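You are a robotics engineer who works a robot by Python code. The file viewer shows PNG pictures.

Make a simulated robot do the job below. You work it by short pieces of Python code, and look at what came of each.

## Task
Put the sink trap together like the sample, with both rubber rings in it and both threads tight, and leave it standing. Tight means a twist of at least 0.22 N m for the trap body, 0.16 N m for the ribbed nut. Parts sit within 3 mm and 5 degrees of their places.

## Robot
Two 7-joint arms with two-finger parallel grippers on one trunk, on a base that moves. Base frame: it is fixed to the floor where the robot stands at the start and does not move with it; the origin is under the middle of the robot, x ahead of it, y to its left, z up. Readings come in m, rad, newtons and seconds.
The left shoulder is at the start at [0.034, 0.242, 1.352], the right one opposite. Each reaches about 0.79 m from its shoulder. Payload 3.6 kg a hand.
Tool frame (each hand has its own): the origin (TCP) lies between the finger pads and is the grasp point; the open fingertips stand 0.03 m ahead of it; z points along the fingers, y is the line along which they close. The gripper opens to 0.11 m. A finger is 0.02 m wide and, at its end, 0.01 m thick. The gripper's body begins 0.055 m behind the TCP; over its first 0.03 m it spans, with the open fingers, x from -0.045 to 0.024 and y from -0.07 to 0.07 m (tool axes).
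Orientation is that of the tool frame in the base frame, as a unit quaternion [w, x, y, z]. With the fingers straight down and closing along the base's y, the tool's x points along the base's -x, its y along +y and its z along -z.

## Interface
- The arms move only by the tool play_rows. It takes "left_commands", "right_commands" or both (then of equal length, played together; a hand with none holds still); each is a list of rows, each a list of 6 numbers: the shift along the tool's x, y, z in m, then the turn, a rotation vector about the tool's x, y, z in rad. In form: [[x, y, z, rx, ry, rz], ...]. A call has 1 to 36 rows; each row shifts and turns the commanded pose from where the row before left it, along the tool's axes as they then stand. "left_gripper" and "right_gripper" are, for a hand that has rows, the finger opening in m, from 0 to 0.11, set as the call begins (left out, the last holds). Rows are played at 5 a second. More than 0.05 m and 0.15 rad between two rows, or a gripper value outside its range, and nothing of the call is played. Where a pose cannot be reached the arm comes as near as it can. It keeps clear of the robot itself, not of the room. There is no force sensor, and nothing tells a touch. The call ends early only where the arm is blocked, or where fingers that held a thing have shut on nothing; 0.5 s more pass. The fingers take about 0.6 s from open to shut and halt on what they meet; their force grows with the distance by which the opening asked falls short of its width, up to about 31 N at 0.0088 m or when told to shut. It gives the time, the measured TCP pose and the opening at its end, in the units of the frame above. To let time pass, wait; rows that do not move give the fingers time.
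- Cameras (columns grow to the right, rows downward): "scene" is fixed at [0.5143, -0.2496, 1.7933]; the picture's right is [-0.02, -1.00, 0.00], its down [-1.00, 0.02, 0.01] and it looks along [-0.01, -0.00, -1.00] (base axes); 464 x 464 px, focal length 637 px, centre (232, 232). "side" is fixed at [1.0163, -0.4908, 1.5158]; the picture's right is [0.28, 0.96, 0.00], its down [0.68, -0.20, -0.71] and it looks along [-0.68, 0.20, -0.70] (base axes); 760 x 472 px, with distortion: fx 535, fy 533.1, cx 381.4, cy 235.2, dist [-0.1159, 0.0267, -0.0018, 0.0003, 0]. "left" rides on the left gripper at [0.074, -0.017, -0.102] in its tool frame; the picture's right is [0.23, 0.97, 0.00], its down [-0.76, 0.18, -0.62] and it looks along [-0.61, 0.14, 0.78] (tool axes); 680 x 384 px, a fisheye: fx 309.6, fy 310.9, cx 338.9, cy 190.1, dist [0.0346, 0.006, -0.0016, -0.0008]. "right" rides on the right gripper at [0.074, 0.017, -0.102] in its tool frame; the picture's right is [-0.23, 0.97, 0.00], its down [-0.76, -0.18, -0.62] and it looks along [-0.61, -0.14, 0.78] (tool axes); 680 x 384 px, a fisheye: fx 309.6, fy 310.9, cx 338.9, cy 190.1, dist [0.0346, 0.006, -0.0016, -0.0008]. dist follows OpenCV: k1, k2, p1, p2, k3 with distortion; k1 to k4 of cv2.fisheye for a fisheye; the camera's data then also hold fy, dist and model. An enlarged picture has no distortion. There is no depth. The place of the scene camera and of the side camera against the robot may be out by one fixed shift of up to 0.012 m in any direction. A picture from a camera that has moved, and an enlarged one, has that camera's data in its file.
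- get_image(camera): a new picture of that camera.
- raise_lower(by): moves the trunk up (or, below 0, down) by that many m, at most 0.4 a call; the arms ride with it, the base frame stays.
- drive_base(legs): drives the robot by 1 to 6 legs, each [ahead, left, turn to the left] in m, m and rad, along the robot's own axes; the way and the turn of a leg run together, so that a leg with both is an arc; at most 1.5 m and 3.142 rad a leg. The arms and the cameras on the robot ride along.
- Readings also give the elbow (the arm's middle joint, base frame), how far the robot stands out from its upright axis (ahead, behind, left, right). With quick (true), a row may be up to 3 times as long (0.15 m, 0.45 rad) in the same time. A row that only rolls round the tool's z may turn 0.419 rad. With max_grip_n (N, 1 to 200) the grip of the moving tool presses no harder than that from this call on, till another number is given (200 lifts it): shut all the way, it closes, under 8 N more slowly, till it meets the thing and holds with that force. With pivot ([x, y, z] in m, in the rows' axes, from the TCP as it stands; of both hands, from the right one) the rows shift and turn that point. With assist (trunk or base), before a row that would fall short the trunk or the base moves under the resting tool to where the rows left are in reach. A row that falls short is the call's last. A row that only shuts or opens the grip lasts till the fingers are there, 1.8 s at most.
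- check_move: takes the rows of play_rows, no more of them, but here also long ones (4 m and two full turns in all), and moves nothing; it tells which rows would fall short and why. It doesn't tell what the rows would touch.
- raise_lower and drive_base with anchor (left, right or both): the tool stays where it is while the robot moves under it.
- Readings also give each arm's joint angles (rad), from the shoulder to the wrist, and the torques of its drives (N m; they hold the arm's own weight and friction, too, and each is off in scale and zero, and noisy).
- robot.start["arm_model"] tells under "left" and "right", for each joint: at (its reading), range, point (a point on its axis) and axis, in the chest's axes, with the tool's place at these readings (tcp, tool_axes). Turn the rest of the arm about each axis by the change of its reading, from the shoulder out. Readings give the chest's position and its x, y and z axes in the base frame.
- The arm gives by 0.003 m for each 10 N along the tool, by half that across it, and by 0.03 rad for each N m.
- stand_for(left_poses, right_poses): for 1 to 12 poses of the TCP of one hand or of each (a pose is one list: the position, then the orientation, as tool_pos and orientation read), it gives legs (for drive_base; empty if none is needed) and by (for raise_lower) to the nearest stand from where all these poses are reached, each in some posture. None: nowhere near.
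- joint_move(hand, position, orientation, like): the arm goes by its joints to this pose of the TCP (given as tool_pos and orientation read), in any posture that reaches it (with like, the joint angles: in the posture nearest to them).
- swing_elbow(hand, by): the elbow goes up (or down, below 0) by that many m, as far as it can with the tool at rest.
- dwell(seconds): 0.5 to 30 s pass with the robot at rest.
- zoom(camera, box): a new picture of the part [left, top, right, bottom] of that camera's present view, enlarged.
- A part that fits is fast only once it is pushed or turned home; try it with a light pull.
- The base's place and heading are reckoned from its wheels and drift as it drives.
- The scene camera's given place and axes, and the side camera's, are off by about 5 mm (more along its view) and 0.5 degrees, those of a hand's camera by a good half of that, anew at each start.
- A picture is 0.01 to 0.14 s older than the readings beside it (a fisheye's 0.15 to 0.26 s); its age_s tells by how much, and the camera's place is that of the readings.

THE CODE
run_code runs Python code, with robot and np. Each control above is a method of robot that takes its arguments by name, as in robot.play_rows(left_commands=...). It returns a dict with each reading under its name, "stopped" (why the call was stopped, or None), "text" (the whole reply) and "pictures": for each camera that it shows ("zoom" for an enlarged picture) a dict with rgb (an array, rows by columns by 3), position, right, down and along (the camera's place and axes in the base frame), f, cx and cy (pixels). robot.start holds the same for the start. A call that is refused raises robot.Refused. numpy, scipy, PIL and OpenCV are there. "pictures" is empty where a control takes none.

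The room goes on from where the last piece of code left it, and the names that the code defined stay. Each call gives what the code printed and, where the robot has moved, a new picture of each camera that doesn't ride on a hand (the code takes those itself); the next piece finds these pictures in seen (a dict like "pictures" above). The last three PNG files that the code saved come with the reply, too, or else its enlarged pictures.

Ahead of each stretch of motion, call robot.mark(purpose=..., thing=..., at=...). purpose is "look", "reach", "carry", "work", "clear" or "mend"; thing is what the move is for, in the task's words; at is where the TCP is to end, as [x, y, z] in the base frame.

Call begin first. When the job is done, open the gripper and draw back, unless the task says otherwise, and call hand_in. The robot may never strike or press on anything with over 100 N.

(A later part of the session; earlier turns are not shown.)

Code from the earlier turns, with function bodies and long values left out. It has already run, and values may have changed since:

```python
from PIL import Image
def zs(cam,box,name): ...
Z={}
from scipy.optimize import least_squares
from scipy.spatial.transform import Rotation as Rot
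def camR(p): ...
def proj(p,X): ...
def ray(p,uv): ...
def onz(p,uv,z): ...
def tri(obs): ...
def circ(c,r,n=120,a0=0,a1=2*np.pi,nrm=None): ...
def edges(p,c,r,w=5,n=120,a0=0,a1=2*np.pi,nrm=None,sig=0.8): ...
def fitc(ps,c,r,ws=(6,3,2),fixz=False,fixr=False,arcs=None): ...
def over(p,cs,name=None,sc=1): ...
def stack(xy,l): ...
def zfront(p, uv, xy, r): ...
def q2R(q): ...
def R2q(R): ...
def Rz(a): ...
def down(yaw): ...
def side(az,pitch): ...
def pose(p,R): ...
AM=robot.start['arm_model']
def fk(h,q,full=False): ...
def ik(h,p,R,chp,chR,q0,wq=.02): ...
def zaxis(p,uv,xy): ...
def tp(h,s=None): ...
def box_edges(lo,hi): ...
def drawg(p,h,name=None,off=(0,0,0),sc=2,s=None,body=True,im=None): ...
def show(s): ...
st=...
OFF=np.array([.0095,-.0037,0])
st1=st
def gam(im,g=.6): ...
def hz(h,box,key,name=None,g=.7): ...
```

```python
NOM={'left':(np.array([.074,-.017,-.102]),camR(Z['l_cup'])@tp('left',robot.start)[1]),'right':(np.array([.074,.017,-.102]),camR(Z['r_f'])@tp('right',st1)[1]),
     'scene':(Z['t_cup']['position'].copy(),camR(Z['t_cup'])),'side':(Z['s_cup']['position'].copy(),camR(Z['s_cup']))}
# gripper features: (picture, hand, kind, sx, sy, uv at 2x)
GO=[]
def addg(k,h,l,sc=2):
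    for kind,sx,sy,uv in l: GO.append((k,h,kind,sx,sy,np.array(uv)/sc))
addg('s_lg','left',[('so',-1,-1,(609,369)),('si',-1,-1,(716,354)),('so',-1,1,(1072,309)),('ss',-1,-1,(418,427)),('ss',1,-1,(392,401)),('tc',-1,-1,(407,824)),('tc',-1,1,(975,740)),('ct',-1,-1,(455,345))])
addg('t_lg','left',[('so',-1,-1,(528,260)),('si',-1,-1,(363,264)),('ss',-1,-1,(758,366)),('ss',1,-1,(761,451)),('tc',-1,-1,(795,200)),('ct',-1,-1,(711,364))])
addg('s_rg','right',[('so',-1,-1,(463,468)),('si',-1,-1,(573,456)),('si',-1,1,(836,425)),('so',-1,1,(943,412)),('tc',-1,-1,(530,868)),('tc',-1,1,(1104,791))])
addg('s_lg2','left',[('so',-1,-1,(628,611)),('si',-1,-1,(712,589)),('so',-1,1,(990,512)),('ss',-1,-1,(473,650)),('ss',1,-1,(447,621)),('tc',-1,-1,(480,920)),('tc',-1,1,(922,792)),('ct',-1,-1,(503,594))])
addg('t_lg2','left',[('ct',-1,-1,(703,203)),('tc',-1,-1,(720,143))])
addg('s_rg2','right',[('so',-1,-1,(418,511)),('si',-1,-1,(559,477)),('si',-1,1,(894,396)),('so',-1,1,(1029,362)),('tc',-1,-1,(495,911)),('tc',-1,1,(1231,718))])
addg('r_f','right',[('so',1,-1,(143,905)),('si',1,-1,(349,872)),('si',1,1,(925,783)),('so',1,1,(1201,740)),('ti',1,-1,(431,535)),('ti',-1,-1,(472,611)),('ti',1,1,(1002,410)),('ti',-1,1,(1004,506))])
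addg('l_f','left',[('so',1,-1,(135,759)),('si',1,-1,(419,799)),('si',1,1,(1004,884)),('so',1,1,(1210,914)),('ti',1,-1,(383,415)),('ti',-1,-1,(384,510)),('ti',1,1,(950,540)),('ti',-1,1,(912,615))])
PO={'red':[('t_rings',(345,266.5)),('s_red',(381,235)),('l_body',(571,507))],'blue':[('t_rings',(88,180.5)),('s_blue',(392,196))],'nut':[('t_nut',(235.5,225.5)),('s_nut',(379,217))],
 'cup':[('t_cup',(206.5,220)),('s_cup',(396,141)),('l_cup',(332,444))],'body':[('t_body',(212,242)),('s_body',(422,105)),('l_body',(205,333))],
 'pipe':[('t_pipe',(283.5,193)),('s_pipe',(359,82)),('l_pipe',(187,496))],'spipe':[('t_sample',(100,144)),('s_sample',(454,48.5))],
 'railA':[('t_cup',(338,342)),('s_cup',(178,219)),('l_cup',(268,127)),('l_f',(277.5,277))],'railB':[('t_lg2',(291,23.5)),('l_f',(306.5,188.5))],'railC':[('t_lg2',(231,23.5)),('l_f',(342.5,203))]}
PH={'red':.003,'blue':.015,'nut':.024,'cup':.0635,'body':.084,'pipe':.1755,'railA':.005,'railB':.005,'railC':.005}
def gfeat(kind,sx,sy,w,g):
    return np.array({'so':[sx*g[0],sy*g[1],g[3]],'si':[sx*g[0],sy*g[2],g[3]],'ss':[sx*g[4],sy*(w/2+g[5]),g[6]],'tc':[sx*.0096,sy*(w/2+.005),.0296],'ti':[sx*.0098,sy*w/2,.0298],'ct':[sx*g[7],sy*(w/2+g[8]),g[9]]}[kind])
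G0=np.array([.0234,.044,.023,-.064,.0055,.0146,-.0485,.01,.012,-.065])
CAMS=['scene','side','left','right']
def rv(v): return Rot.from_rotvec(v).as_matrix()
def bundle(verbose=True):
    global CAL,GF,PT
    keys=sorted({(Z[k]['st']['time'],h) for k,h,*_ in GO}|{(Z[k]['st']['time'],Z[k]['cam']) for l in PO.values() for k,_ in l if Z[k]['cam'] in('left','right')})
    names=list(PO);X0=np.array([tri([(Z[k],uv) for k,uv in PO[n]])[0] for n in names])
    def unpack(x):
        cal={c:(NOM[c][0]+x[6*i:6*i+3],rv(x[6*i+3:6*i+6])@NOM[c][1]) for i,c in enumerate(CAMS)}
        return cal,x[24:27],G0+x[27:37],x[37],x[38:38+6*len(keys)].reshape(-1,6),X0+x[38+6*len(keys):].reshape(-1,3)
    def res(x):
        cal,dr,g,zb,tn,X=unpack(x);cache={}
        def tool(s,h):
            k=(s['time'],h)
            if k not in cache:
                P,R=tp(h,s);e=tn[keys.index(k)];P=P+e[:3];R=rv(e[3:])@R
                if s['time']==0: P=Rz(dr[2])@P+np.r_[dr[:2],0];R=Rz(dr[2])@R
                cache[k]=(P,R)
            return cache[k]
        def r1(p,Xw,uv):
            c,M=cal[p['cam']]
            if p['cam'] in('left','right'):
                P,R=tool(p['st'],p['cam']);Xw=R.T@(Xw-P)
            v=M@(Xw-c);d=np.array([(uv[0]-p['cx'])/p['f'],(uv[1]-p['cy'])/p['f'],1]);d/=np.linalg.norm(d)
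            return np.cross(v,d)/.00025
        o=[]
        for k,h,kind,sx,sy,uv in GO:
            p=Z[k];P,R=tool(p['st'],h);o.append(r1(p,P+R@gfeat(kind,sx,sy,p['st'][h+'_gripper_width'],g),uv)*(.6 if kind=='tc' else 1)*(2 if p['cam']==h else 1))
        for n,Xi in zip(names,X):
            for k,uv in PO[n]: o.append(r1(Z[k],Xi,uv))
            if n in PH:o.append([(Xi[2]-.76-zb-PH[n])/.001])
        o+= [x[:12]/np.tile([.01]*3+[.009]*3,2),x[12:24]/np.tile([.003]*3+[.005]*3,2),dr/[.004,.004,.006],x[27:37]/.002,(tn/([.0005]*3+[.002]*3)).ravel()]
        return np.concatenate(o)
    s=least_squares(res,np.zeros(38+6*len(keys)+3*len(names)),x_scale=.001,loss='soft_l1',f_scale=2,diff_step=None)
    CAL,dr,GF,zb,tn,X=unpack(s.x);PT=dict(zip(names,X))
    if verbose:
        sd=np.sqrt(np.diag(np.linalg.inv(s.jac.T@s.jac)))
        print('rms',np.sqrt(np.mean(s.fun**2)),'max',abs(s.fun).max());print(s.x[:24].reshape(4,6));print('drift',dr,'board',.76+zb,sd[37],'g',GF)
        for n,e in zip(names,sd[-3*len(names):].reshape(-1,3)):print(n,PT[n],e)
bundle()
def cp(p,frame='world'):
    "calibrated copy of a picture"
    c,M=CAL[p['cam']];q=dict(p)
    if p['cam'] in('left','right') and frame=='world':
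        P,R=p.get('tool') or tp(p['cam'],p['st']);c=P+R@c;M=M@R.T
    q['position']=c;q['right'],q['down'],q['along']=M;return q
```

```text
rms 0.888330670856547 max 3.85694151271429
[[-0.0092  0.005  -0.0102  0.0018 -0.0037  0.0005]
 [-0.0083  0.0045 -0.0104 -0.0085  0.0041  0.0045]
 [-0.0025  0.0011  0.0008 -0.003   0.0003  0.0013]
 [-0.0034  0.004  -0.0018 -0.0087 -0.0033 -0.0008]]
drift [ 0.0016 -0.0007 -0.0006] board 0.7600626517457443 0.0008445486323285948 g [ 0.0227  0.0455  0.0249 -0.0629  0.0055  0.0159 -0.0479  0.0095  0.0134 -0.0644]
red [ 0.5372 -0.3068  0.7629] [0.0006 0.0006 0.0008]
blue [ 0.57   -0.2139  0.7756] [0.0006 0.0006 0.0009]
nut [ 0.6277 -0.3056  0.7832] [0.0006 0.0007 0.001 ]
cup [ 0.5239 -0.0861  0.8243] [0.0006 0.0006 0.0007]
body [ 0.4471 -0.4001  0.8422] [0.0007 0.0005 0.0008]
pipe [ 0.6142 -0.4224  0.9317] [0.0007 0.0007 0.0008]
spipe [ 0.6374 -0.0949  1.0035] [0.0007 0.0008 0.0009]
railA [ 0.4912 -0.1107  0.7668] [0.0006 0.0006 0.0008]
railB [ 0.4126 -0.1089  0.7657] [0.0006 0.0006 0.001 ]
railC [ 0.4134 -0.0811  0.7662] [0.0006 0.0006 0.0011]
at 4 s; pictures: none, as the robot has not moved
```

```python
PH.update(cup=.063,body=.083,pipe=.173,railA=.006,railB=.006,railC=.006)
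def chest(s): 
    M=np.array(s['chest axes']).T;u,_,vt=np.linalg.svd(M);return np.array(s['chest position']),u@vt
def fkw(h,q,s=None):
    cP,cR=chest(s or st);p,T,pts,ax=fk(h,q,True);return cP+cR@p,cR@T,pts@cR.T+cP,ax@cR.T
for h in('left','right'):
    p,T,pts,_=fkw(h,st[h+'_joint angles']);print(p-tp(h)[0],pts[1],pts[3],pts[5])
def ike(h,p,R,q0,ez):
    rg=np.array(AM[h]['range'])
    def res(q):
        a,b,pts,_=fkw(h,q);return np.r_[(a-p)*10,Rot.from_matrix(b@R.T).as_rotvec()*2,(pts[3][2]-ez)*2,(q-q0)*.002]
    s=least_squares(res,np.array(q0,float));return s.x,fkw(h,s.x)[2][3]
W=np.array([.45,-.165])
qR=np.array(st['right_joint angles'])
for nm,p,ez in [('red',[.537,-.307,.79],1.12),('redup',[.537,-.307,.87],1.15),('W',[*W,.88],1.17),('body',[.447,-.40,.835],1.14),('pipe',[.614,-.422,.92],1.15),('Whi',[*W,1.07],1.25),('blue',[.57,-.214,.79],1.12),('nut',[.628,-.306,.80],1.12)]:
    q,e=ike('right',np.array(p),down(63),np.array([1.3,.5,-1.3,1.6,1.5,1.5,0]),ez);print(nm,q,e)
    q,e=ike('right',np.array(p),down(63),np.array([1.3,.5,-1.3,1.6,-1.5,1.5,0]),ez);print(nm,q,e)
qL=np.array(st['left_joint angles'])
RL=side(-46,18)
for p in ([.524,-.086,.786],[*W,.786]):
    for ez in(1.0,1.1):print(ike('left',np.array(p)-.02*RL[:,2],RL,qL+[0,0,0,0,0,0,2],ez))
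```

```text
[-0.      0.0008  0.001 ] [0.0906 0.1591 1.1601] [0.395  0.1761 1.2322] [ 0.3879 -0.0928  1.125 ]
[ 0.0003 -0.0006 -0.0011] [ 0.1496 -0.3206  1.1601] [ 0.4305 -0.3986  1.0453] [ 0.274  -0.6383  1.0888]
red [ 1.6115  0.8751 -1.9892  1.7609  1.727  -1.2749  0.3308] [ 0.3921 -0.5149  1.12  ]
red [ 1.6114  0.8747 -1.9882  1.7609 -2.1244  1.2762  2.7627] [ 0.3922 -0.5148  1.12  ]
redup [ 1.7361  0.9553 -1.8917  1.8848  1.9009 -1.5007  0.4057] [ 0.3799 -0.5329  1.15  ]
redup [ 1.7359  0.9549 -1.8907  1.8848 -2.1136  1.502   2.6744] [ 0.38   -0.5328  1.15  ]
W [ 1.8182  0.5871 -1.9727  2.0984  1.8619 -1.4569  0.963 ] [ 0.4405 -0.4365  1.17  ]
W [ 1.818   0.5868 -1.9717  2.0984 -2.1192  1.4581  3.2651] [ 0.4406 -0.4364  1.17  ]
body [ 1.6422  1.3497 -1.9531  2.1549  1.6751 -1.4075  0.2915] [ 0.2786 -0.6055  1.14  ]
body [ 1.6418  1.3493 -1.9518  2.1552 -2.2694  1.4087  2.6302] [ 0.2787 -0.6054  1.14  ]
pipe [ 1.7011  1.0522 -1.6741  1.5062  2.0866 -1.7206  0.0054] [ 0.3591 -0.5534  1.15  ]
pipe [ 1.7009  1.0518 -1.6731  1.5059 -2.1088  1.7219  2.0932] [ 0.3592 -0.5533  1.15  ]
Whi [ 2.0895  0.6437 -1.6206  2.0879  2.5095 -1.9141  1.0779] [ 0.4192 -0.4527  1.25  ]
Whi [ 2.0892  0.6433 -1.6196  2.0876 -1.8672  1.9153  2.9845] [ 0.4192 -0.4526  1.25  ]
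blue [ 1.6409  0.5671 -2.0166  1.5507  1.8359 -1.2608  0.3974] [ 0.4399 -0.4314  1.12  ]
blue [ 1.6408  0.5667 -2.0156  1.5505 -2.006   1.262   2.8387] [ 0.44   -0.4313  1.12  ]
nut [ 1.6278  0.6886 -1.963   1.3326  1.9559 -1.2957  0.0408] [ 0.4244 -0.4656  1.12  ]
nut [ 1.6277  0.6881 -1.962   1.3322 -1.9099  1.2969  2.4581] [ 0.4245 -0.4655  1.12  ]
(array([ 1.2019,  0.442 , -1.9633,  1.7049, -4.1225,  0.671 ,  1.8049]), array([0.3216, 0.2975, 1.    ]))
(array([ 1.628 ,  0.0729, -2.6186,  1.7047, -4.2103,  1.1851,  2.2467]), array([0.3946, 0.2048, 1.1   ]))
(array([ 1.2546,  0.1784, -2.1815,  1.7924, -4.0899,  1.1122,  1.64  ]), array([0.3521, 0.2234, 1.    ]))
(array([ 1.6257, -0.2648, -2.6895,  1.7922, -4.0312,  1.5239,  2.0852]), array([0.3926, 0.1016, 1.1   ]))
at 4 s; pictures: none, as the robot has not moved
```

```python
def simj(h,qa,qb,n=11):
    pa=fkw(h,qa)[0];pb=fkw(h,qb)[0]
    for s in np.linspace(0,1,n):
        p,T,pts,_=fkw(h,qa+(qb-qa)*s);t=np.clip((p-pa)@(pb-pa)/((pb-pa)@(pb-pa)),0,1)
        print('  %.1f'%s,p.round(3),T[:,2].round(2),'elb',pts[3].round(3),'dev %.3f'%np.linalg.norm(p-pa-t*(pb-pa)))
def rowsto(P,R,poses):
    out=[]
    for p,r in poses:
        out.append([float(v) for v in np.r_[R.T@(p-P),Rot.from_matrix(R.T@r).as_rotvec()]]);P,R=p,r
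    return out
for q0 in ([1.3,.5,-1.3,1.6,1.7,-1.3,0],[1.3,.5,-1.3,1.6,-1.5,1.5,0]):
  for ez in (1.0,1.15):
    q,e=ike('right',np.array([.52,-.33,.92]),down(63),np.array(q0),ez);print(q,e);simj('right',qR,q,7)
P,R=tp('right')
print(robot.check_move(right_commands=rowsto(P,R,[(np.array([.45,-.5,.96]),down(35)),(np.array([.537,-.307,.93]),down(63)),(np.array([.537,-.307,.79]),down(63)),(np.array([*W,.88]),down(63))]))['text'])
P,R=tp('left')
cup0=PT['cup'][:2].copy()
gL=np.r_[cup0,.786]-.02*RL[:,2];preL=gL-.05*RL[:,2]+[0,0,.01]
print(robot.check_move(left_commands=rowsto(P,R,[(preL,RL),(gL,RL),(gL+np.r_[W-cup0,0],RL)]))['text'])
for ez in (.98,1.05):
    q,e=ike('left',preL+[0,0,.04],RL,np.array([1.2,.4,-2,1.7,-1.3,-.7,-1]),ez);print(q,e);simj('left',qL,q,7)
```

```text
[ 0.8299  0.8289 -0.5485  1.9995  2.2537 -2.6811  0.9189] [ 0.331  -0.5197  1.    ]
  0.0 [ 0.274 -0.638  0.899] [ 0. -0. -1.] elb [ 0.43  -0.399  1.045] dev 0.000
  0.2 [ 0.191 -0.759  1.085] [-0.55 -0.63 -0.55] elb [ 0.418 -0.426  1.037] dev 0.237
  0.3 [ 0.245 -0.739  1.359] [-0.51 -0.72  0.48] elb [ 0.404 -0.45   1.03 ] dev 0.472
  0.5 [ 0.416 -0.534  1.494] [0.07 0.01 1.  ] elb [ 0.389 -0.469  1.023] dev 0.587
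  0.7 [ 0.557 -0.309  1.364] [0.49 0.77 0.4 ] elb [ 0.373 -0.486  1.016] dev 0.447
  0.8 [ 0.571 -0.243  1.105] [ 0.33  0.73 -0.6 ] elb [ 0.354 -0.503  1.007] dev 0.211
  1.0 [ 0.52 -0.33  0.92] [ 0.  0. -1.] elb [ 0.331 -0.52   1.   ] dev 0.000
[ 1.7013  1.0895 -1.689   1.9997  2.0209 -1.7302  0.4704] [ 0.3502 -0.5611  1.15  ]
  0.0 [ 0.274 -0.638  0.899] [ 0. -0. -1.] elb [ 0.43  -0.399  1.045] dev 0.000
  0.2 [ 0.22  -0.757  1.144] [-0.42 -0.69 -0.59] elb [ 0.431 -0.435  1.082] dev 0.278
  0.3 [ 0.223 -0.676  1.452] [-0.57 -0.72  0.39] elb [ 0.425 -0.463  1.114] dev 0.557
  0.5 [ 0.329 -0.404  1.598] [-0.28  0.09  0.95] elb [ 0.415 -0.486  1.137] dev 0.695
  0.7 [ 0.491 -0.164  1.458] [0.22 0.86 0.46] elb [ 0.4   -0.508  1.149] dev 0.564
  0.8 [ 0.578 -0.151  1.154] [ 0.38  0.75 -0.53] elb [ 0.38  -0.533  1.153] dev 0.301
  1.0 [ 0.52 -0.33  0.92] [-0.  0. -1.] elb [ 0.35  -0.561  1.15 ] dev 0.000
[ 0.83    0.8287 -0.5483  1.9996 -3.154   2.6824  1.7944] [ 0.331  -0.5197  1.    ]
  0.0 [ 0.274 -0.638  0.899] [ 0. -0. -1.] elb [ 0.43  -0.399  1.045] dev 0.000
  0.2 [ 0.189 -0.622  1.033] [-0.56  0.09 -0.82] elb [ 0.418 -0.426  1.037] dev 0.160
  0.3 [ 0.183 -0.539  1.184] [-0.83  0.33 -0.45] elb [ 0.404 -0.449  1.03 ] dev 0.313
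  0.5 [ 0.266 -0.41   1.26 ] [-0.71  0.66 -0.24] elb [ 0.389 -0.469  1.023] dev 0.381
  0.7 [ 0.39  -0.299  1.21 ] [-0.39  0.82 -0.42] elb [ 0.373 -0.486  1.016] dev 0.316
  0.8 [ 0.486 -0.27   1.067] [-0.13  0.59 -0.8 ] elb [ 0.354 -0.503  1.007] dev 0.162
  1.0 [ 0.52 -0.33  0.92] [-0.  0. -1.] elb [ 0.331 -0.52   1.   ] dev 0.000
[ 1.7011  1.0891 -1.6881  1.9997 -2.1826  1.7313  2.5501] [ 0.3503 -0.561   1.15  ]
  0.0 [ 0.274 -0.638  0.899] [ 0. -0. -1.] elb [ 0.43  -0.399  1.045] dev 0.000
  0.2 [ 0.203 -0.659  1.096] [-0.51 -0.17 -0.84] elb [ 0.431 -0.435  1.082] dev 0.211
  0.3 [ 0.167 -0.548  1.282] [-0.86 -0.05 -0.5 ] elb [ 0.425 -0.463  1.114] dev 0.407
  0.5 [ 0.215 -0.355  1.356] [-0.88  0.35 -0.32] elb [ 0.415 -0.486  1.137] dev 0.499
  0.7 [ 0.338 -0.204  1.276] [-0.58  0.64 -0.49] elb [ 0.4   -0.508  1.149] dev 0.419
  0.8 [ 0.465 -0.198  1.096] [-0.22  0.5  -0.84] elb [ 0.38  -0.533  1.153] dev 0.227
  1.0 [ 0.52 -0.33  0.92] [-0.  0. -1.] elb [ 0.35  -0.561  1.15 ] dev 0.000
right hand would fall short: row 2, 3, 4 (row 2: joint 2, 3 at its end (1 is at the shoulder); short by 0.034 m and 0.07 rad; another posture of the arm reaches the last pose; with assist the robot looks for a place from which the rows are in reach)
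every row is in reach
[ 0.9725  0.6898 -1.5729  2.0413 -0.2307 -0.5799 -1.6855] [0.254  0.3566 0.98  ]
  0.0 [ 0.388 -0.093  0.935] [ 0. -0. -1.] elb [0.395 0.176 1.232] dev 0.000
  0.2 [ 0.345 -0.134  0.93 ] [-0.28 -0.36 -0.89] elb [0.399 0.211 1.181] dev 0.060
  0.3 [ 0.331 -0.168  0.95 ] [-0.39 -0.68 -0.62] elb [0.39  0.245 1.129] dev 0.095
  0.5 [ 0.355 -0.181  0.971] [-0.26 -0.91 -0.32] elb [0.37  0.276 1.08 ] dev 0.100
  0.7 [ 0.405 -0.163  0.969] [ 0.05 -0.99 -0.12] elb [0.339 0.305 1.037] dev 0.080
  0.8 [ 0.455 -0.114  0.93 ] [ 0.4  -0.91 -0.12] elb [0.299 0.332 1.003] dev 0.058
  1.0 [ 0.478 -0.038  0.858] [ 0.66 -0.68 -0.31] elb [0.254 0.357 0.98 ] dev 0.000
[ 1.3704  0.612  -2.044   2.0413 -0.4461 -0.7884 -1.0789] [0.3166 0.3461 1.05  ]
  0.0 [ 0.388 -0.093  0.935] [ 0. -0. -1.] elb [0.395 0.176 1.232] dev 0.000
  0.2 [ 0.362 -0.12   0.918] [-0.2  -0.3  -0.93] elb [0.398 0.208 1.199] dev 0.041
  0.3 [ 0.353 -0.146  0.919] [-0.28 -0.6  -0.75] elb [0.394 0.238 1.165] dev 0.065
  0.5 [ 0.368 -0.158  0.925] [-0.19 -0.83 -0.52] elb [0.383 0.268 1.132] dev 0.068
  0.7 [ 0.405 -0.147  0.923] [ 0.05 -0.94 -0.34] elb [0.366 0.296 1.101] dev 0.058
  0.8 [ 0.448 -0.107  0.9  ] [ 0.37 -0.89 -0.26] elb [0.344 0.322 1.073] dev 0.043
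  1.0 [ 0.478 -0.038  0.858] [ 0.66 -0.68 -0.31] elb [0.317 0.346 1.05 ] dev 0.000
at 4 s; pictures: scene, side
```

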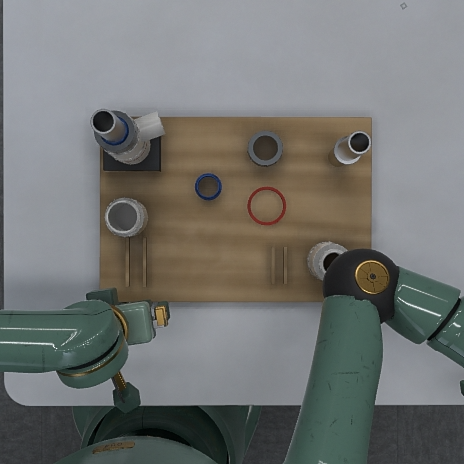

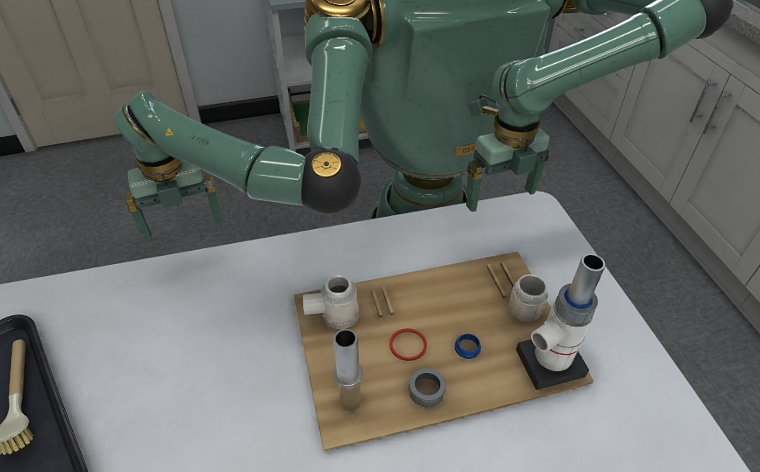

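```python
preL=gL-.055*RL[:,2]+[0,0,.012]
q,e=ike('left',preL,RL,np.array([1.2,.4,-2,1.7,-1.3,-.7,-1]),1.05);print(q,e);simj('left',qL,q,9)
for p_ in (gL,gL+np.r_[W-cup0,0]): print(ike('left',p_,RL,q,1.03))
robot.mark(purpose='reach',thing='trap cup',at=list(map(float,gL)))
st=robot.joint_move(hand='left',position=list(map(float,preL)),orientation=list(map(float,R2q(RL))),like=list(map(float,q)))
show(st)
hz('left',[200,0,480,240],'l_c1');hz('scene',[40,165,170,295],'t_c1');hz('side',[480,200,620,330],'s_c1')
cc=[np.r_[PT['cup'],.0244],np.r_[cup0,.809,.0298]]
for k,n in(('l_c1','a.png'),('t_c1','b.png'),('s_c1','c.png')):
    p=cp(Z[k]);drawg(p,'left',n,body=False,im=gam(over(p,cc,sc=2),.75))
```

```text
[ 1.3983  0.5361 -2.1975  1.9454 -0.5886 -0.87   -0.8401] [0.3299 0.3287 1.05  ]
  0.0 [ 0.388 -0.093  0.935] [ 0. -0. -1.] elb [0.395 0.176 1.232] dev 0.000
  0.1 [ 0.374 -0.112  0.915] [-0.14 -0.22 -0.97] elb [0.398 0.197 1.208] dev 0.031
  0.2 [ 0.365 -0.131  0.904] [-0.23 -0.44 -0.87] elb [0.397 0.218 1.184] dev 0.055
  0.4 [ 0.367 -0.146  0.899] [-0.24 -0.64 -0.73] elb [0.394 0.238 1.159] dev 0.068
  0.5 [ 0.38  -0.153  0.896] [-0.15 -0.8  -0.58] elb [0.387 0.257 1.135] dev 0.072
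  0.6 [ 0.403 -0.147  0.889] [ 0.01 -0.9  -0.44] elb [0.377 0.276 1.111] dev 0.069
  0.8 [ 0.432 -0.126  0.875] [ 0.22 -0.91 -0.35] elb [0.364 0.295 1.089] dev 0.058
  0.9 [ 0.458 -0.088  0.851] [ 0.45 -0.84 -0.3 ] elb [0.348 0.312 1.068] dev 0.036
  1.0 [ 0.474 -0.035  0.821] [ 0.66 -0.68 -0.31] elb [0.33  0.329 1.05 ] dev 0.000
(array([ 1.3461,  0.3706, -2.1632,  1.7051, -0.6156, -0.8102, -0.7678]), array([0.3478, 0.2819, 1.03  ]))
(array([ 1.3765,  0.0792, -2.3339,  1.7921, -0.2711, -1.2321, -0.6987]), array([0.3729, 0.1976, 1.03  ]))
t 7.1 stopped None
left [ 0.4759 -0.0354  0.8209] z [ 0.6585 -0.6867 -0.308 ] yaw 133.81 w 0.1102 
   q [ 1.365  0.56  -2.149  1.95  -0.593 -0.833 -0.894] tau [11.76  0.32  5.36  3.41 -0.85 -0.72 -0.02] elb [0.3253 0.3337 1.0413]
right [ 0.2745 -0.6378  0.8996] z [ 0.  0. -1.] yaw 7.00 w 0.1099 
   q [1.353 0.272 1.684 2.107 1.129 2.189 0.002] tau [ 6.95  3.74 -6.44  2.19  0.01  0.1   0.16] elb [ 0.4326 -0.4019  1.0458]
at 7 s; pictures: scene, side, a.png, b.png, c.png
```

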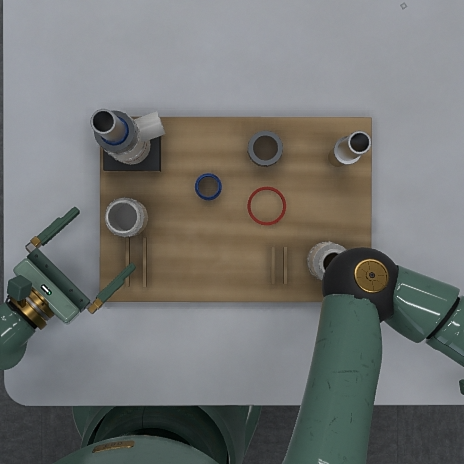

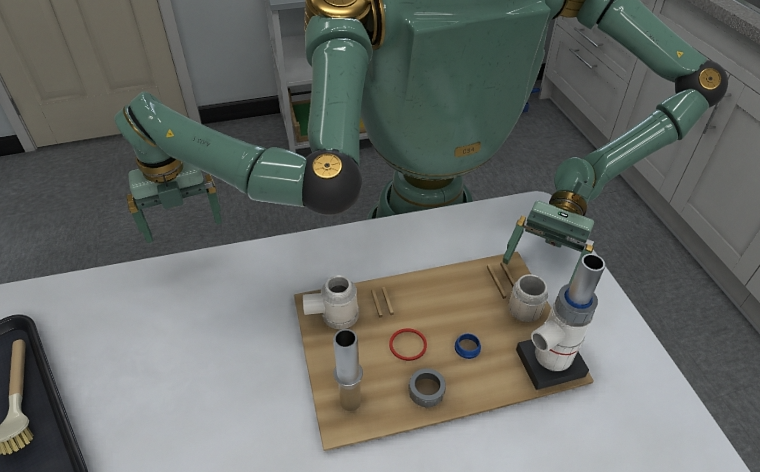

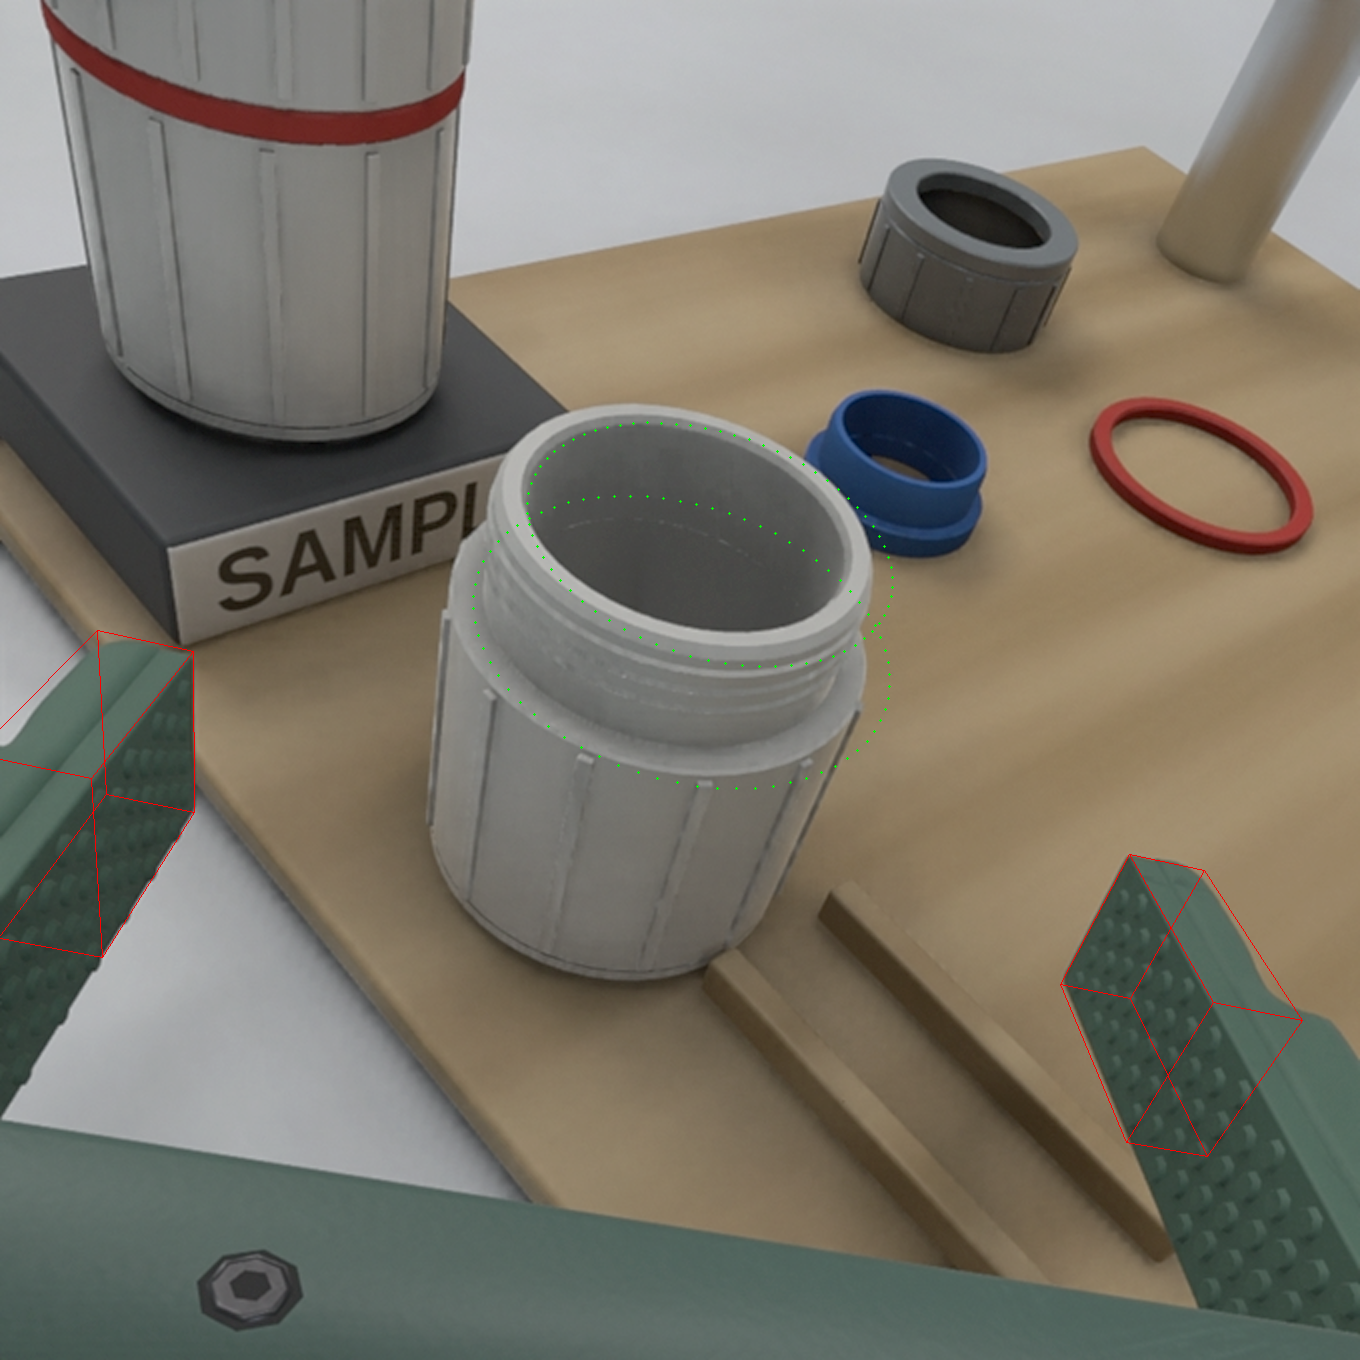

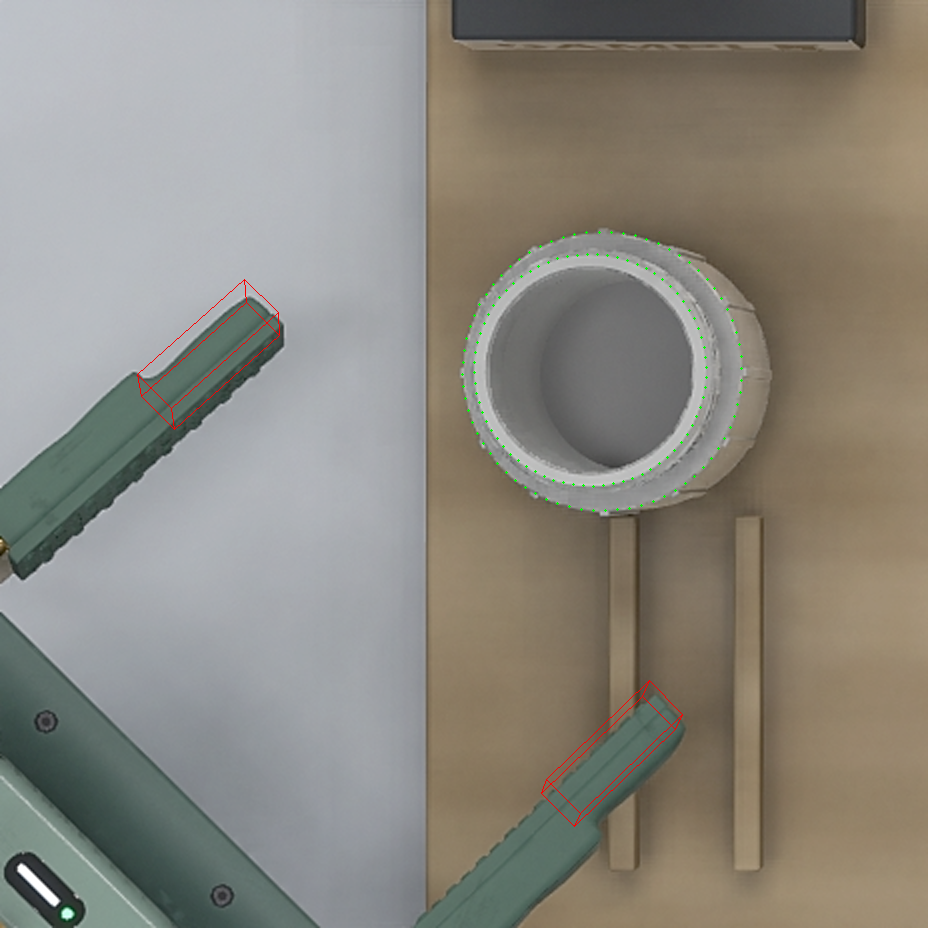

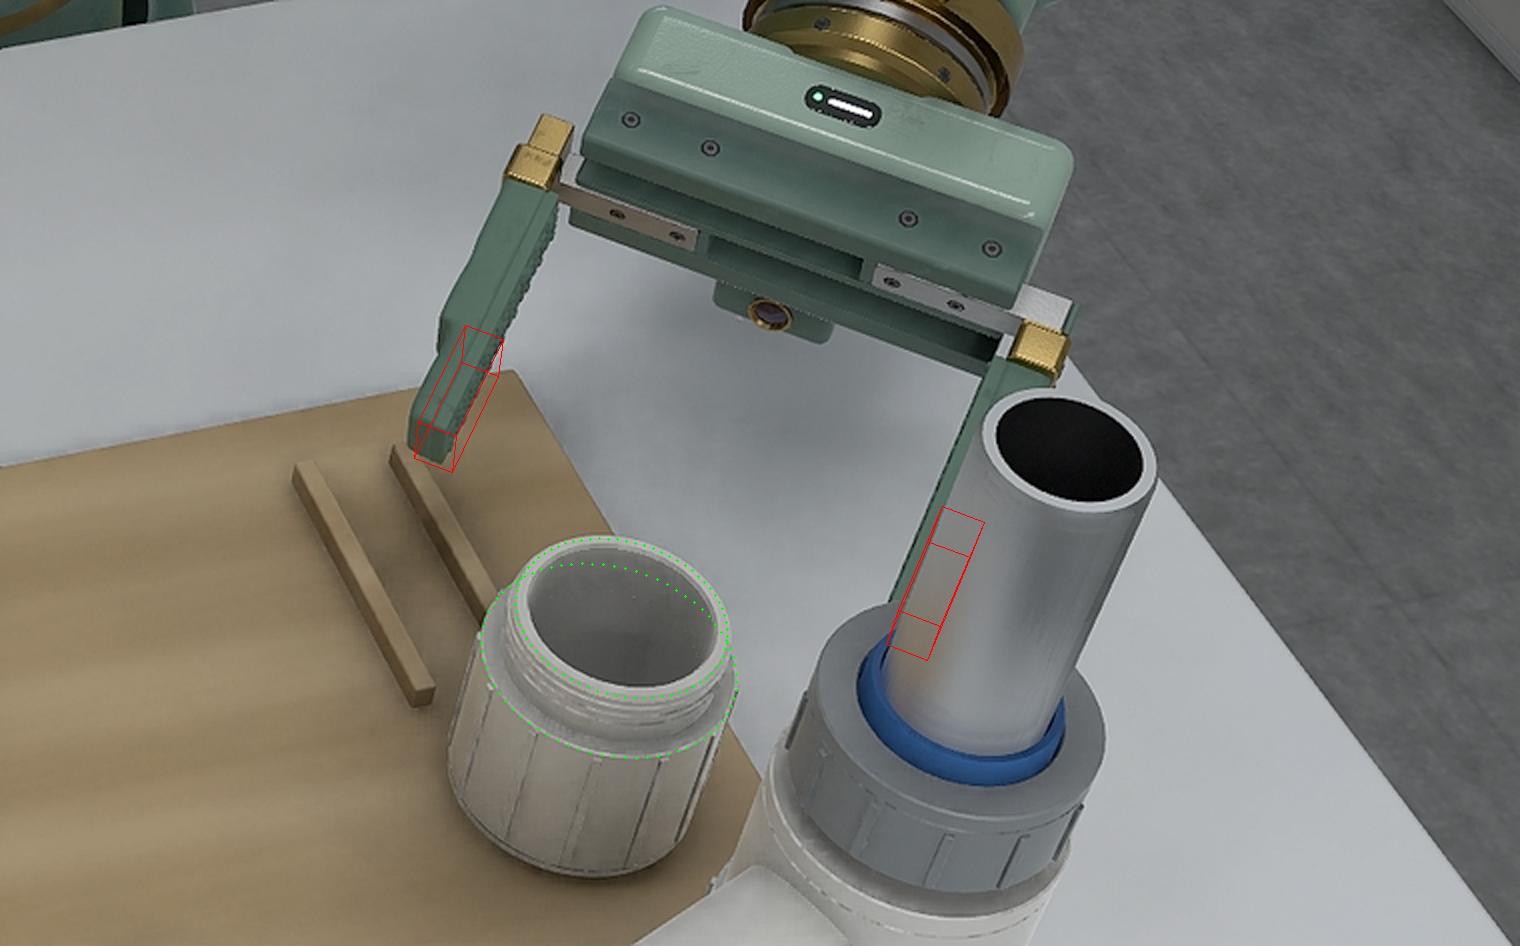

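```python
addg('s_c1','left',[('so',1,1,(631,120)),('si',1,1,(710,148)),('si',1,-1,(908,218)),('so',1,-1,(991,248))])
addg('t_c1','left',[('si',1,-1,(46,721)),('si',1,1,(222,896)),('ti',1,-1,(283,326))])
addg('l_c1','left',[('si',1,-1,(250,1288)),('ti',1,-1,(193,653)),('ti',-1,-1,(195,811)),('ti',1,1,(1130,855)),('ti',-1,1,(1061,984))])
PO['cup'].append(('l_c1',(343,262)));PO['blue'].append(('l_c1',(453.5,219.5)));PO['nut'].append(('l_c1',(490.5,105.5)));PO['red'].append(('l_c1',(600,234.5)));PO['railA'].append(('l_c1',(420,442)))
PO['railB'].append(('s_c1',(152.5,232)))
for k in('l_cup','l_f','l_c1'):
    p=Z[k];P,R=tp('left',p['st']);print(k,R.T@(p['position']-P),Rot.from_matrix(camR(p)@R@NOM['left'][1].T).as_rotvec(),'world',p['position']-P-R@NOM['left'][0], 'fk',fkw('left',p['st']['left_joint angles'],p['st'])[0]-P)
import inspect
def bundle(verbose=True):
    global CAL,GF,PT,TN,ZB
    keys=sorted({(Z[k]['st']['time'],h) for k,h,*_ in GO if Z[k]['cam']!=h}|{(Z[k]['st']['time'],Z[k]['cam']) for l in PO.values() for k,_ in l if Z[k]['cam'] in('left','right')})
    names=list(PO);X0=np.array([tri([(Z[k],uv) for k,uv in PO[n]])[0] for n in names])
    def unpack(x):
        cal={c:(NOM[c][0]+x[6*i:6*i+3],rv(x[6*i+3:6*i+6])@NOM[c][1]) for i,c in enumerate(CAMS)}
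        return cal,x[24:27],G0+x[27:37],x[37],x[38:38+6*len(keys)].reshape(-1,6),X0+x[38+6*len(keys):].reshape(-1,3)
    def res(x):
        cal,dr,g,zb,tn,X=unpack(x);cache={}
        def tool(s,h):
            k=(s['time'],h)
            if k not in cache:
                P,R=tp(h,s)
                if k in keys: e=tn[keys.index(k)];P=P+e[:3];R=rv(e[3:])@R
                if s['time']==0: P=Rz(dr[2])@P+np.r_[dr[:2],0];R=Rz(dr[2])@R
                cache[k]=(P,R)
            return cache[k]
        def r1(p,Xw,uv):
            c,M=cal[p['cam']]
            if p['cam'] in('left','right'):
                P,R=tool(p['st'],p['cam']);Xw=R.T@(Xw-P)
            v=M@(Xw-c);d=np.array([(uv[0]-p['cx'])/p['f'],(uv[1]-p['cy'])/p['f'],1]);d/=np.linalg.norm(d)
            return (v-d*(v@d))/.00025
        o=[]
        for k,h,kind,sx,sy,uv in GO:
            p=Z[k];P,R=tool(p['st'],h);o.append(r1(p,P+R@gfeat(kind,sx,sy,p['st'][h+'_gripper_width'],g),uv)*(.6 if kind=='tc' else 1)*(2 if p['cam']==h else 1))
        for n,Xi in zip(names,X):
            for k,uv in PO[n]: o.append(r1(Z[k],Xi,uv))
            if n in PH:o.append([(Xi[2]-.76-zb-PH[n])/(.0007+.01*PH[n])])
        o+= [x[:12]/np.tile([.008]*3+[.009]*3,2),x[12:24]/np.tile([.003]*3+[.005]*3,2),dr/[.004,.004,.006],x[27:37]/.002,(tn/([.0012]*3+[.003]*3)).ravel()]
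        return np.concatenate(o)
    s=least_squares(res,np.zeros(38+6*len(keys)+3*len(names)),x_scale=.001,loss='soft_l1',f_scale=2,max_nfev=25)
    CAL,dr,GF,zb,tn,X=unpack(s.x);PT=dict(zip(names,X));TN=dict(zip(keys,tn));ZB=.76+zb
    if verbose:
        sd=np.sqrt(np.diag(np.linalg.inv(s.jac.T@s.jac)))
        print('rms',np.sqrt(np.mean(s.fun**2)),'max',abs(s.fun).max());print(s.x[:24].reshape(4,6));print('drift',dr,'board',.76+zb,sd[37],'g',GF)
        for n in names:print(n,PT[n])
        for k in keys:print(k,TN[k])
bundle()
```

```text
l_cup [ 0.0733 -0.0162 -0.1015] [0. 0. 0.] world [ 0.0007  0.0008 -0.0005] fk [-0.0012 -0.0002 -0.0001]
l_f [ 0.0724 -0.0155 -0.1018] [ 0.0008 -0.0013  0.0019] world [ 0.0014  0.0016 -0.0002] fk [-0.      0.0008  0.001 ]
l_c1 [ 0.0719 -0.0167 -0.1035] [-0.0007  0.0017  0.0019] world [-0.0016  0.0013 -0.0015] fk [-0.0015  0.0018  0.0002]
rms 0.7652355340286533 max 3.778167272805666
[[-0.0094  0.0059 -0.013   0.0007 -0.0041  0.0016]
 [-0.0105  0.0066 -0.0111 -0.0066  0.0045  0.0047]
 [-0.0023  0.001   0.001  -0.0011  0.0005  0.0013]
 [-0.0033  0.0039 -0.0016 -0.0076 -0.0039 -0.0008]]
drift [ 0.0027 -0.0002  0.0006] board 0.761715974742669 0.0009326503428354021 g [ 0.0228  0.0454  0.0249 -0.0628  0.0055  0.0155 -0.0477  0.0095  0.013  -0.0642]
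red [ 0.5381 -0.3061  0.7643]
blue [ 0.5708 -0.2135  0.7766]
nut [ 0.6281 -0.3049  0.7846]
cup [ 0.5246 -0.0862  0.8252]
body [ 0.4484 -0.3991  0.8431]
pipe [ 0.6146 -0.4211  0.9326]
spipe [ 0.6373 -0.0948  1.0038]
railA [ 0.4924 -0.1109  0.7684]
railB [ 0.4139 -0.109   0.7681]
railC [ 0.4146 -0.0815  0.7683]
(0.0, 'left') [-0.0008 -0.0029 -0.0015 -0.0024  0.0014 -0.0015]
(0.0, 'right') [ 0.0011  0.0028 -0.0007  0.0002 -0.0019  0.0004]
(4.2, 'left') [ 0.0012 -0.0005  0.0013 -0.0033 -0.0029  0.0003]
(4.2, 'right') [ 0.0008  0.002   0.0002 -0.0021 -0.0005  0.0016]
(7.1, 'left') [-0.0024 -0.0015  0.0011  0.0004  0.0011 -0.006 ]
at 7 s; pictures: none, as the robot has not moved
```

```python
from scipy.interpolate import PchipInterpolator
from scipy.spatial.transform import Slerp
CMD={'left':(preL.copy(),RL.copy()),'right':tp('right')}
LOG=[]
def ease(n,a=.3):
    t=(np.arange(n)+.5)/n;v=np.minimum(1,np.minimum(t,1-t)/a);v=np.sin(v*np.pi/2);return np.cumsum(v)/v.sum()
def curve(pts,n=None,v=.028,sm=3):
    "rounded polyline, eased"
    Q=np.array(pts,float)
    for _ in range(sm if len(Q)>2 else 0):
        A=.75*Q[:-1]+.25*Q[1:];B=.25*Q[:-1]+.75*Q[1:];Q=np.vstack([Q[0],np.stack([A,B],1).reshape(-1,Q.shape[1]),Q[-1]])
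    L=np.r_[0,np.cumsum(np.linalg.norm(np.diff(Q[:,:3],axis=0),axis=1)+1e-9)]
    n=n or max(2,int(np.ceil(L[-1]/v*1.3)))
    s=ease(n)*L[-1];return np.stack([np.interp(s,L,Q[:,k]) for k in range(Q.shape[1])],1)
def play(h,poses,grip=None,**kw):
    global st
    rows=rowsto(*CMD[h],poses);a={h+'_commands':rows}
    if grip is not None:a[h+'_gripper']=float(grip)
    st=robot.play_rows(**a,**kw);CMD[h]=(np.array(poses[-1][0]),poses[-1][1]);LOG.append((h,CMD[h],st))
    if st['stopped']: print('STOPPED',st['stopped']);print(st['text'])
    return st
def err(h):
    P,R=tp(h);print(h,'t',st['time'],'pos',P,'err mm',((P-CMD[h][0])*1000).round(1),'rot mrad',(Rot.from_matrix(R@CMD[h][1].T).as_rotvec()*1000).round(1),'w',st[h+'_gripper_width'],'q7',st[h+'_joint angles'][6],'tau',np.array(st[h+'_joint torques']))
def grip(h,w,**kw): return play(h,[CMD[h]],w,**kw)
x,e,n=fitc([cp(Z['l_c1'])],[.5273,-.0844,.824],.0244,ws=(4,3,2),fixr=True);print(x,e,n)
gL=np.array([.5273,-.0844,.7872])-.0195*RL[:,2]+(preL-tp('left')[0])*.7
robot.mark(purpose='reach',thing='trap cup',at=list(map(float,gL)))
play('left',[(p,RL) for p in curve([preL,gL],6)],.078);err('left');print(st['text'])
hz('left',[200,0,480,240],'l_c2');hz('scene',[60,165,170,275],'t_c2');hz('side',[490,230,590,330],'s_c2')
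cc=[np.r_[PT['cup'],.0244]]
for k,n in(('l_c2','a.png'),('t_c2','b.png'),('s_c2','c.png')):
    p=cp(Z[k]);drawg(p,'left',n,body=False,sc=1,im=gam(over(p,cc,sc=1),.75))
```

```text
[ 0.5312 -0.0896  0.8202  0.0244] 0.14193947980185168 [80]
left t 8.8 pos [ 0.5135 -0.0719  0.7938] err mm [ 0.2 -1.3  0.4] rot mrad [-2.4  0.2 -1.8] w 0.0781 q7 -0.843 tau [13.97 -0.47  5.44  3.25 -0.64 -0.77 -0.04]
time: 8.8
left_tool_pos: [0.5135, -0.0719, 0.7938]
left_orientation: [0.231, 0.744, -0.316, 0.541]
left_gripper_width: 0.0781
left_joint angles: [1.309, 0.403, -2.093, 1.71, -0.628, -0.752, -0.843]
left_joint torques: [13.97, -0.47, 5.44, 3.25, -0.64, -0.77, -0.04]
left_elbow: [0.3395, 0.2893, 1.0238]
right_tool_pos: [0.2745, -0.6376, 0.8995]
right_orientation: [0.0, -0.061, 0.998, 0.0]
right_gripper_width: 0.1099
right_joint angles: [1.351, 0.272, 1.684, 2.107, 1.129, 2.189, 0.002]
right_joint torques: [7.37, 3.86, -6.54, 2.12, -0.07, 0.07, 0.08]
right_elbow: [0.4328, -0.3988, 1.0436]
left joints allow a turn about the tool's z of: [2.618, -6.283]
trunk travel left (down, up): [-0.276, 0.487]
robot x, y, heading: [0.0415, -0.0922, 0.122]
stands out: [0.531, 0.308, 0.413, 0.642]
chest position: [0.1017, -0.082, 1.1618]
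chest axes: [[0.9779, 0.1204, -0.1709], [-0.1222, 0.9925, 0.0001], [0.1697, 0.0208, 0.9853]]
at 9 s; pictures: scene, side, a.png, b.png, c.png
```

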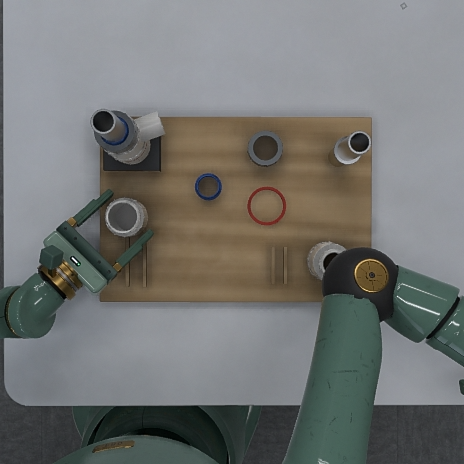

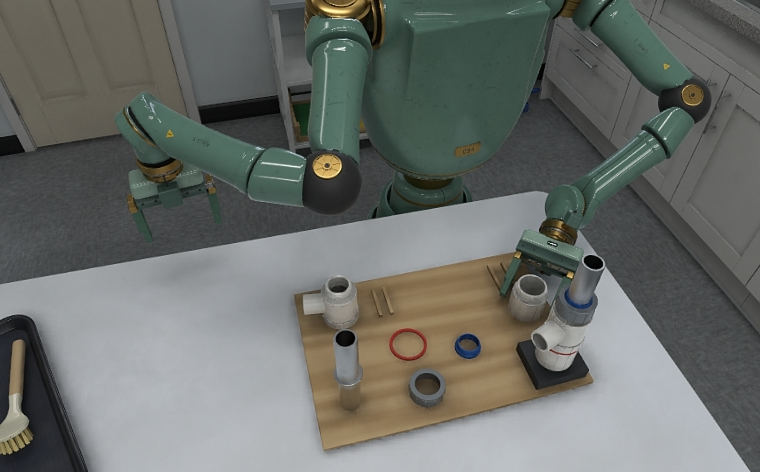

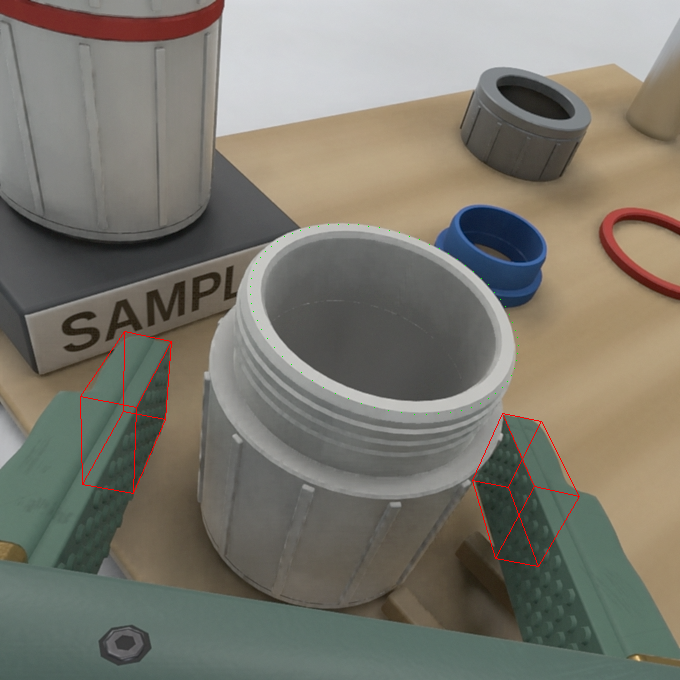

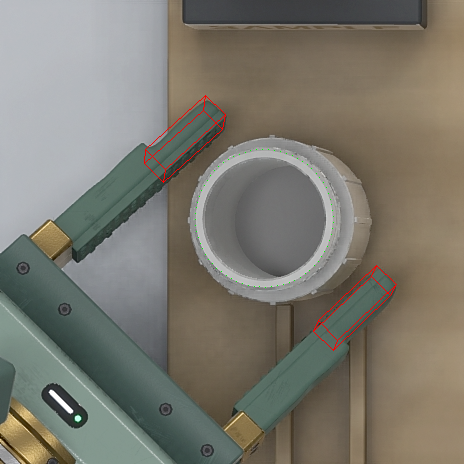

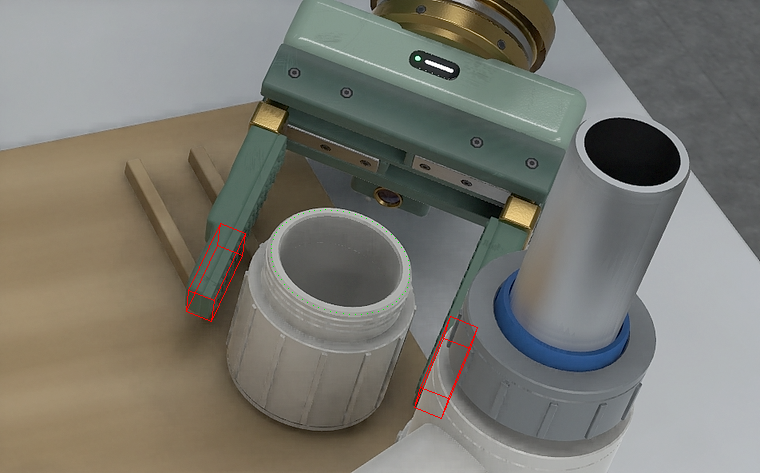

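```python
grip('left',0.0);err('left')
wL=gL+np.r_[W-cup0,0]
robot.mark(purpose='carry',thing='trap cup',at=list(map(float,wL)))
up=np.array([0,0,1.])
pts=[gL,gL+.016*up,gL+.022*up+(wL-gL)*.15,wL+.022*up-(wL-gL)*.15,wL+.012*up,wL-.0006*up]
play('left',[(p,RL) for p in curve(pts,11)]);err('left')
hz('left',[230,40,460,240],'l_c3');hz('scene',[110,195,230,315],'t_c3');hz('side',[430,210,540,320],'s_c3')
cc=[np.r_[W,PT['cup'][2],.0244]]
for k,n in(('l_c3','a.png'),('t_c3','b.png'),('s_c3','c.png')):
    p=cp(Z[k]);drawg(p,'left',n,body=False,sc=1,im=gam(over(p,cc,sc=1),.75))
```

```text
left t 9.7 pos [ 0.5137 -0.072   0.7935] err mm [ 0.4 -1.4  0.1] rot mrad [ 0.2 -0.9 -2.2] w 0.0569 q7 -0.841 tau [11.41 -0.77  4.33  3.12 -0.53 -0.27  0.09]
left t 12.2 pos [ 0.4416 -0.1475  0.8031] err mm [ 2.2  2.  10.3] rot mrad [-23.1 -30.6   8.8] w 0.0571 q7 -0.997 tau [ 0.27 -2.76 -5.69  1.74  3.03  3.82 -0.01]
at 12 s; pictures: scene, side, a.png, b.png, c.png
```

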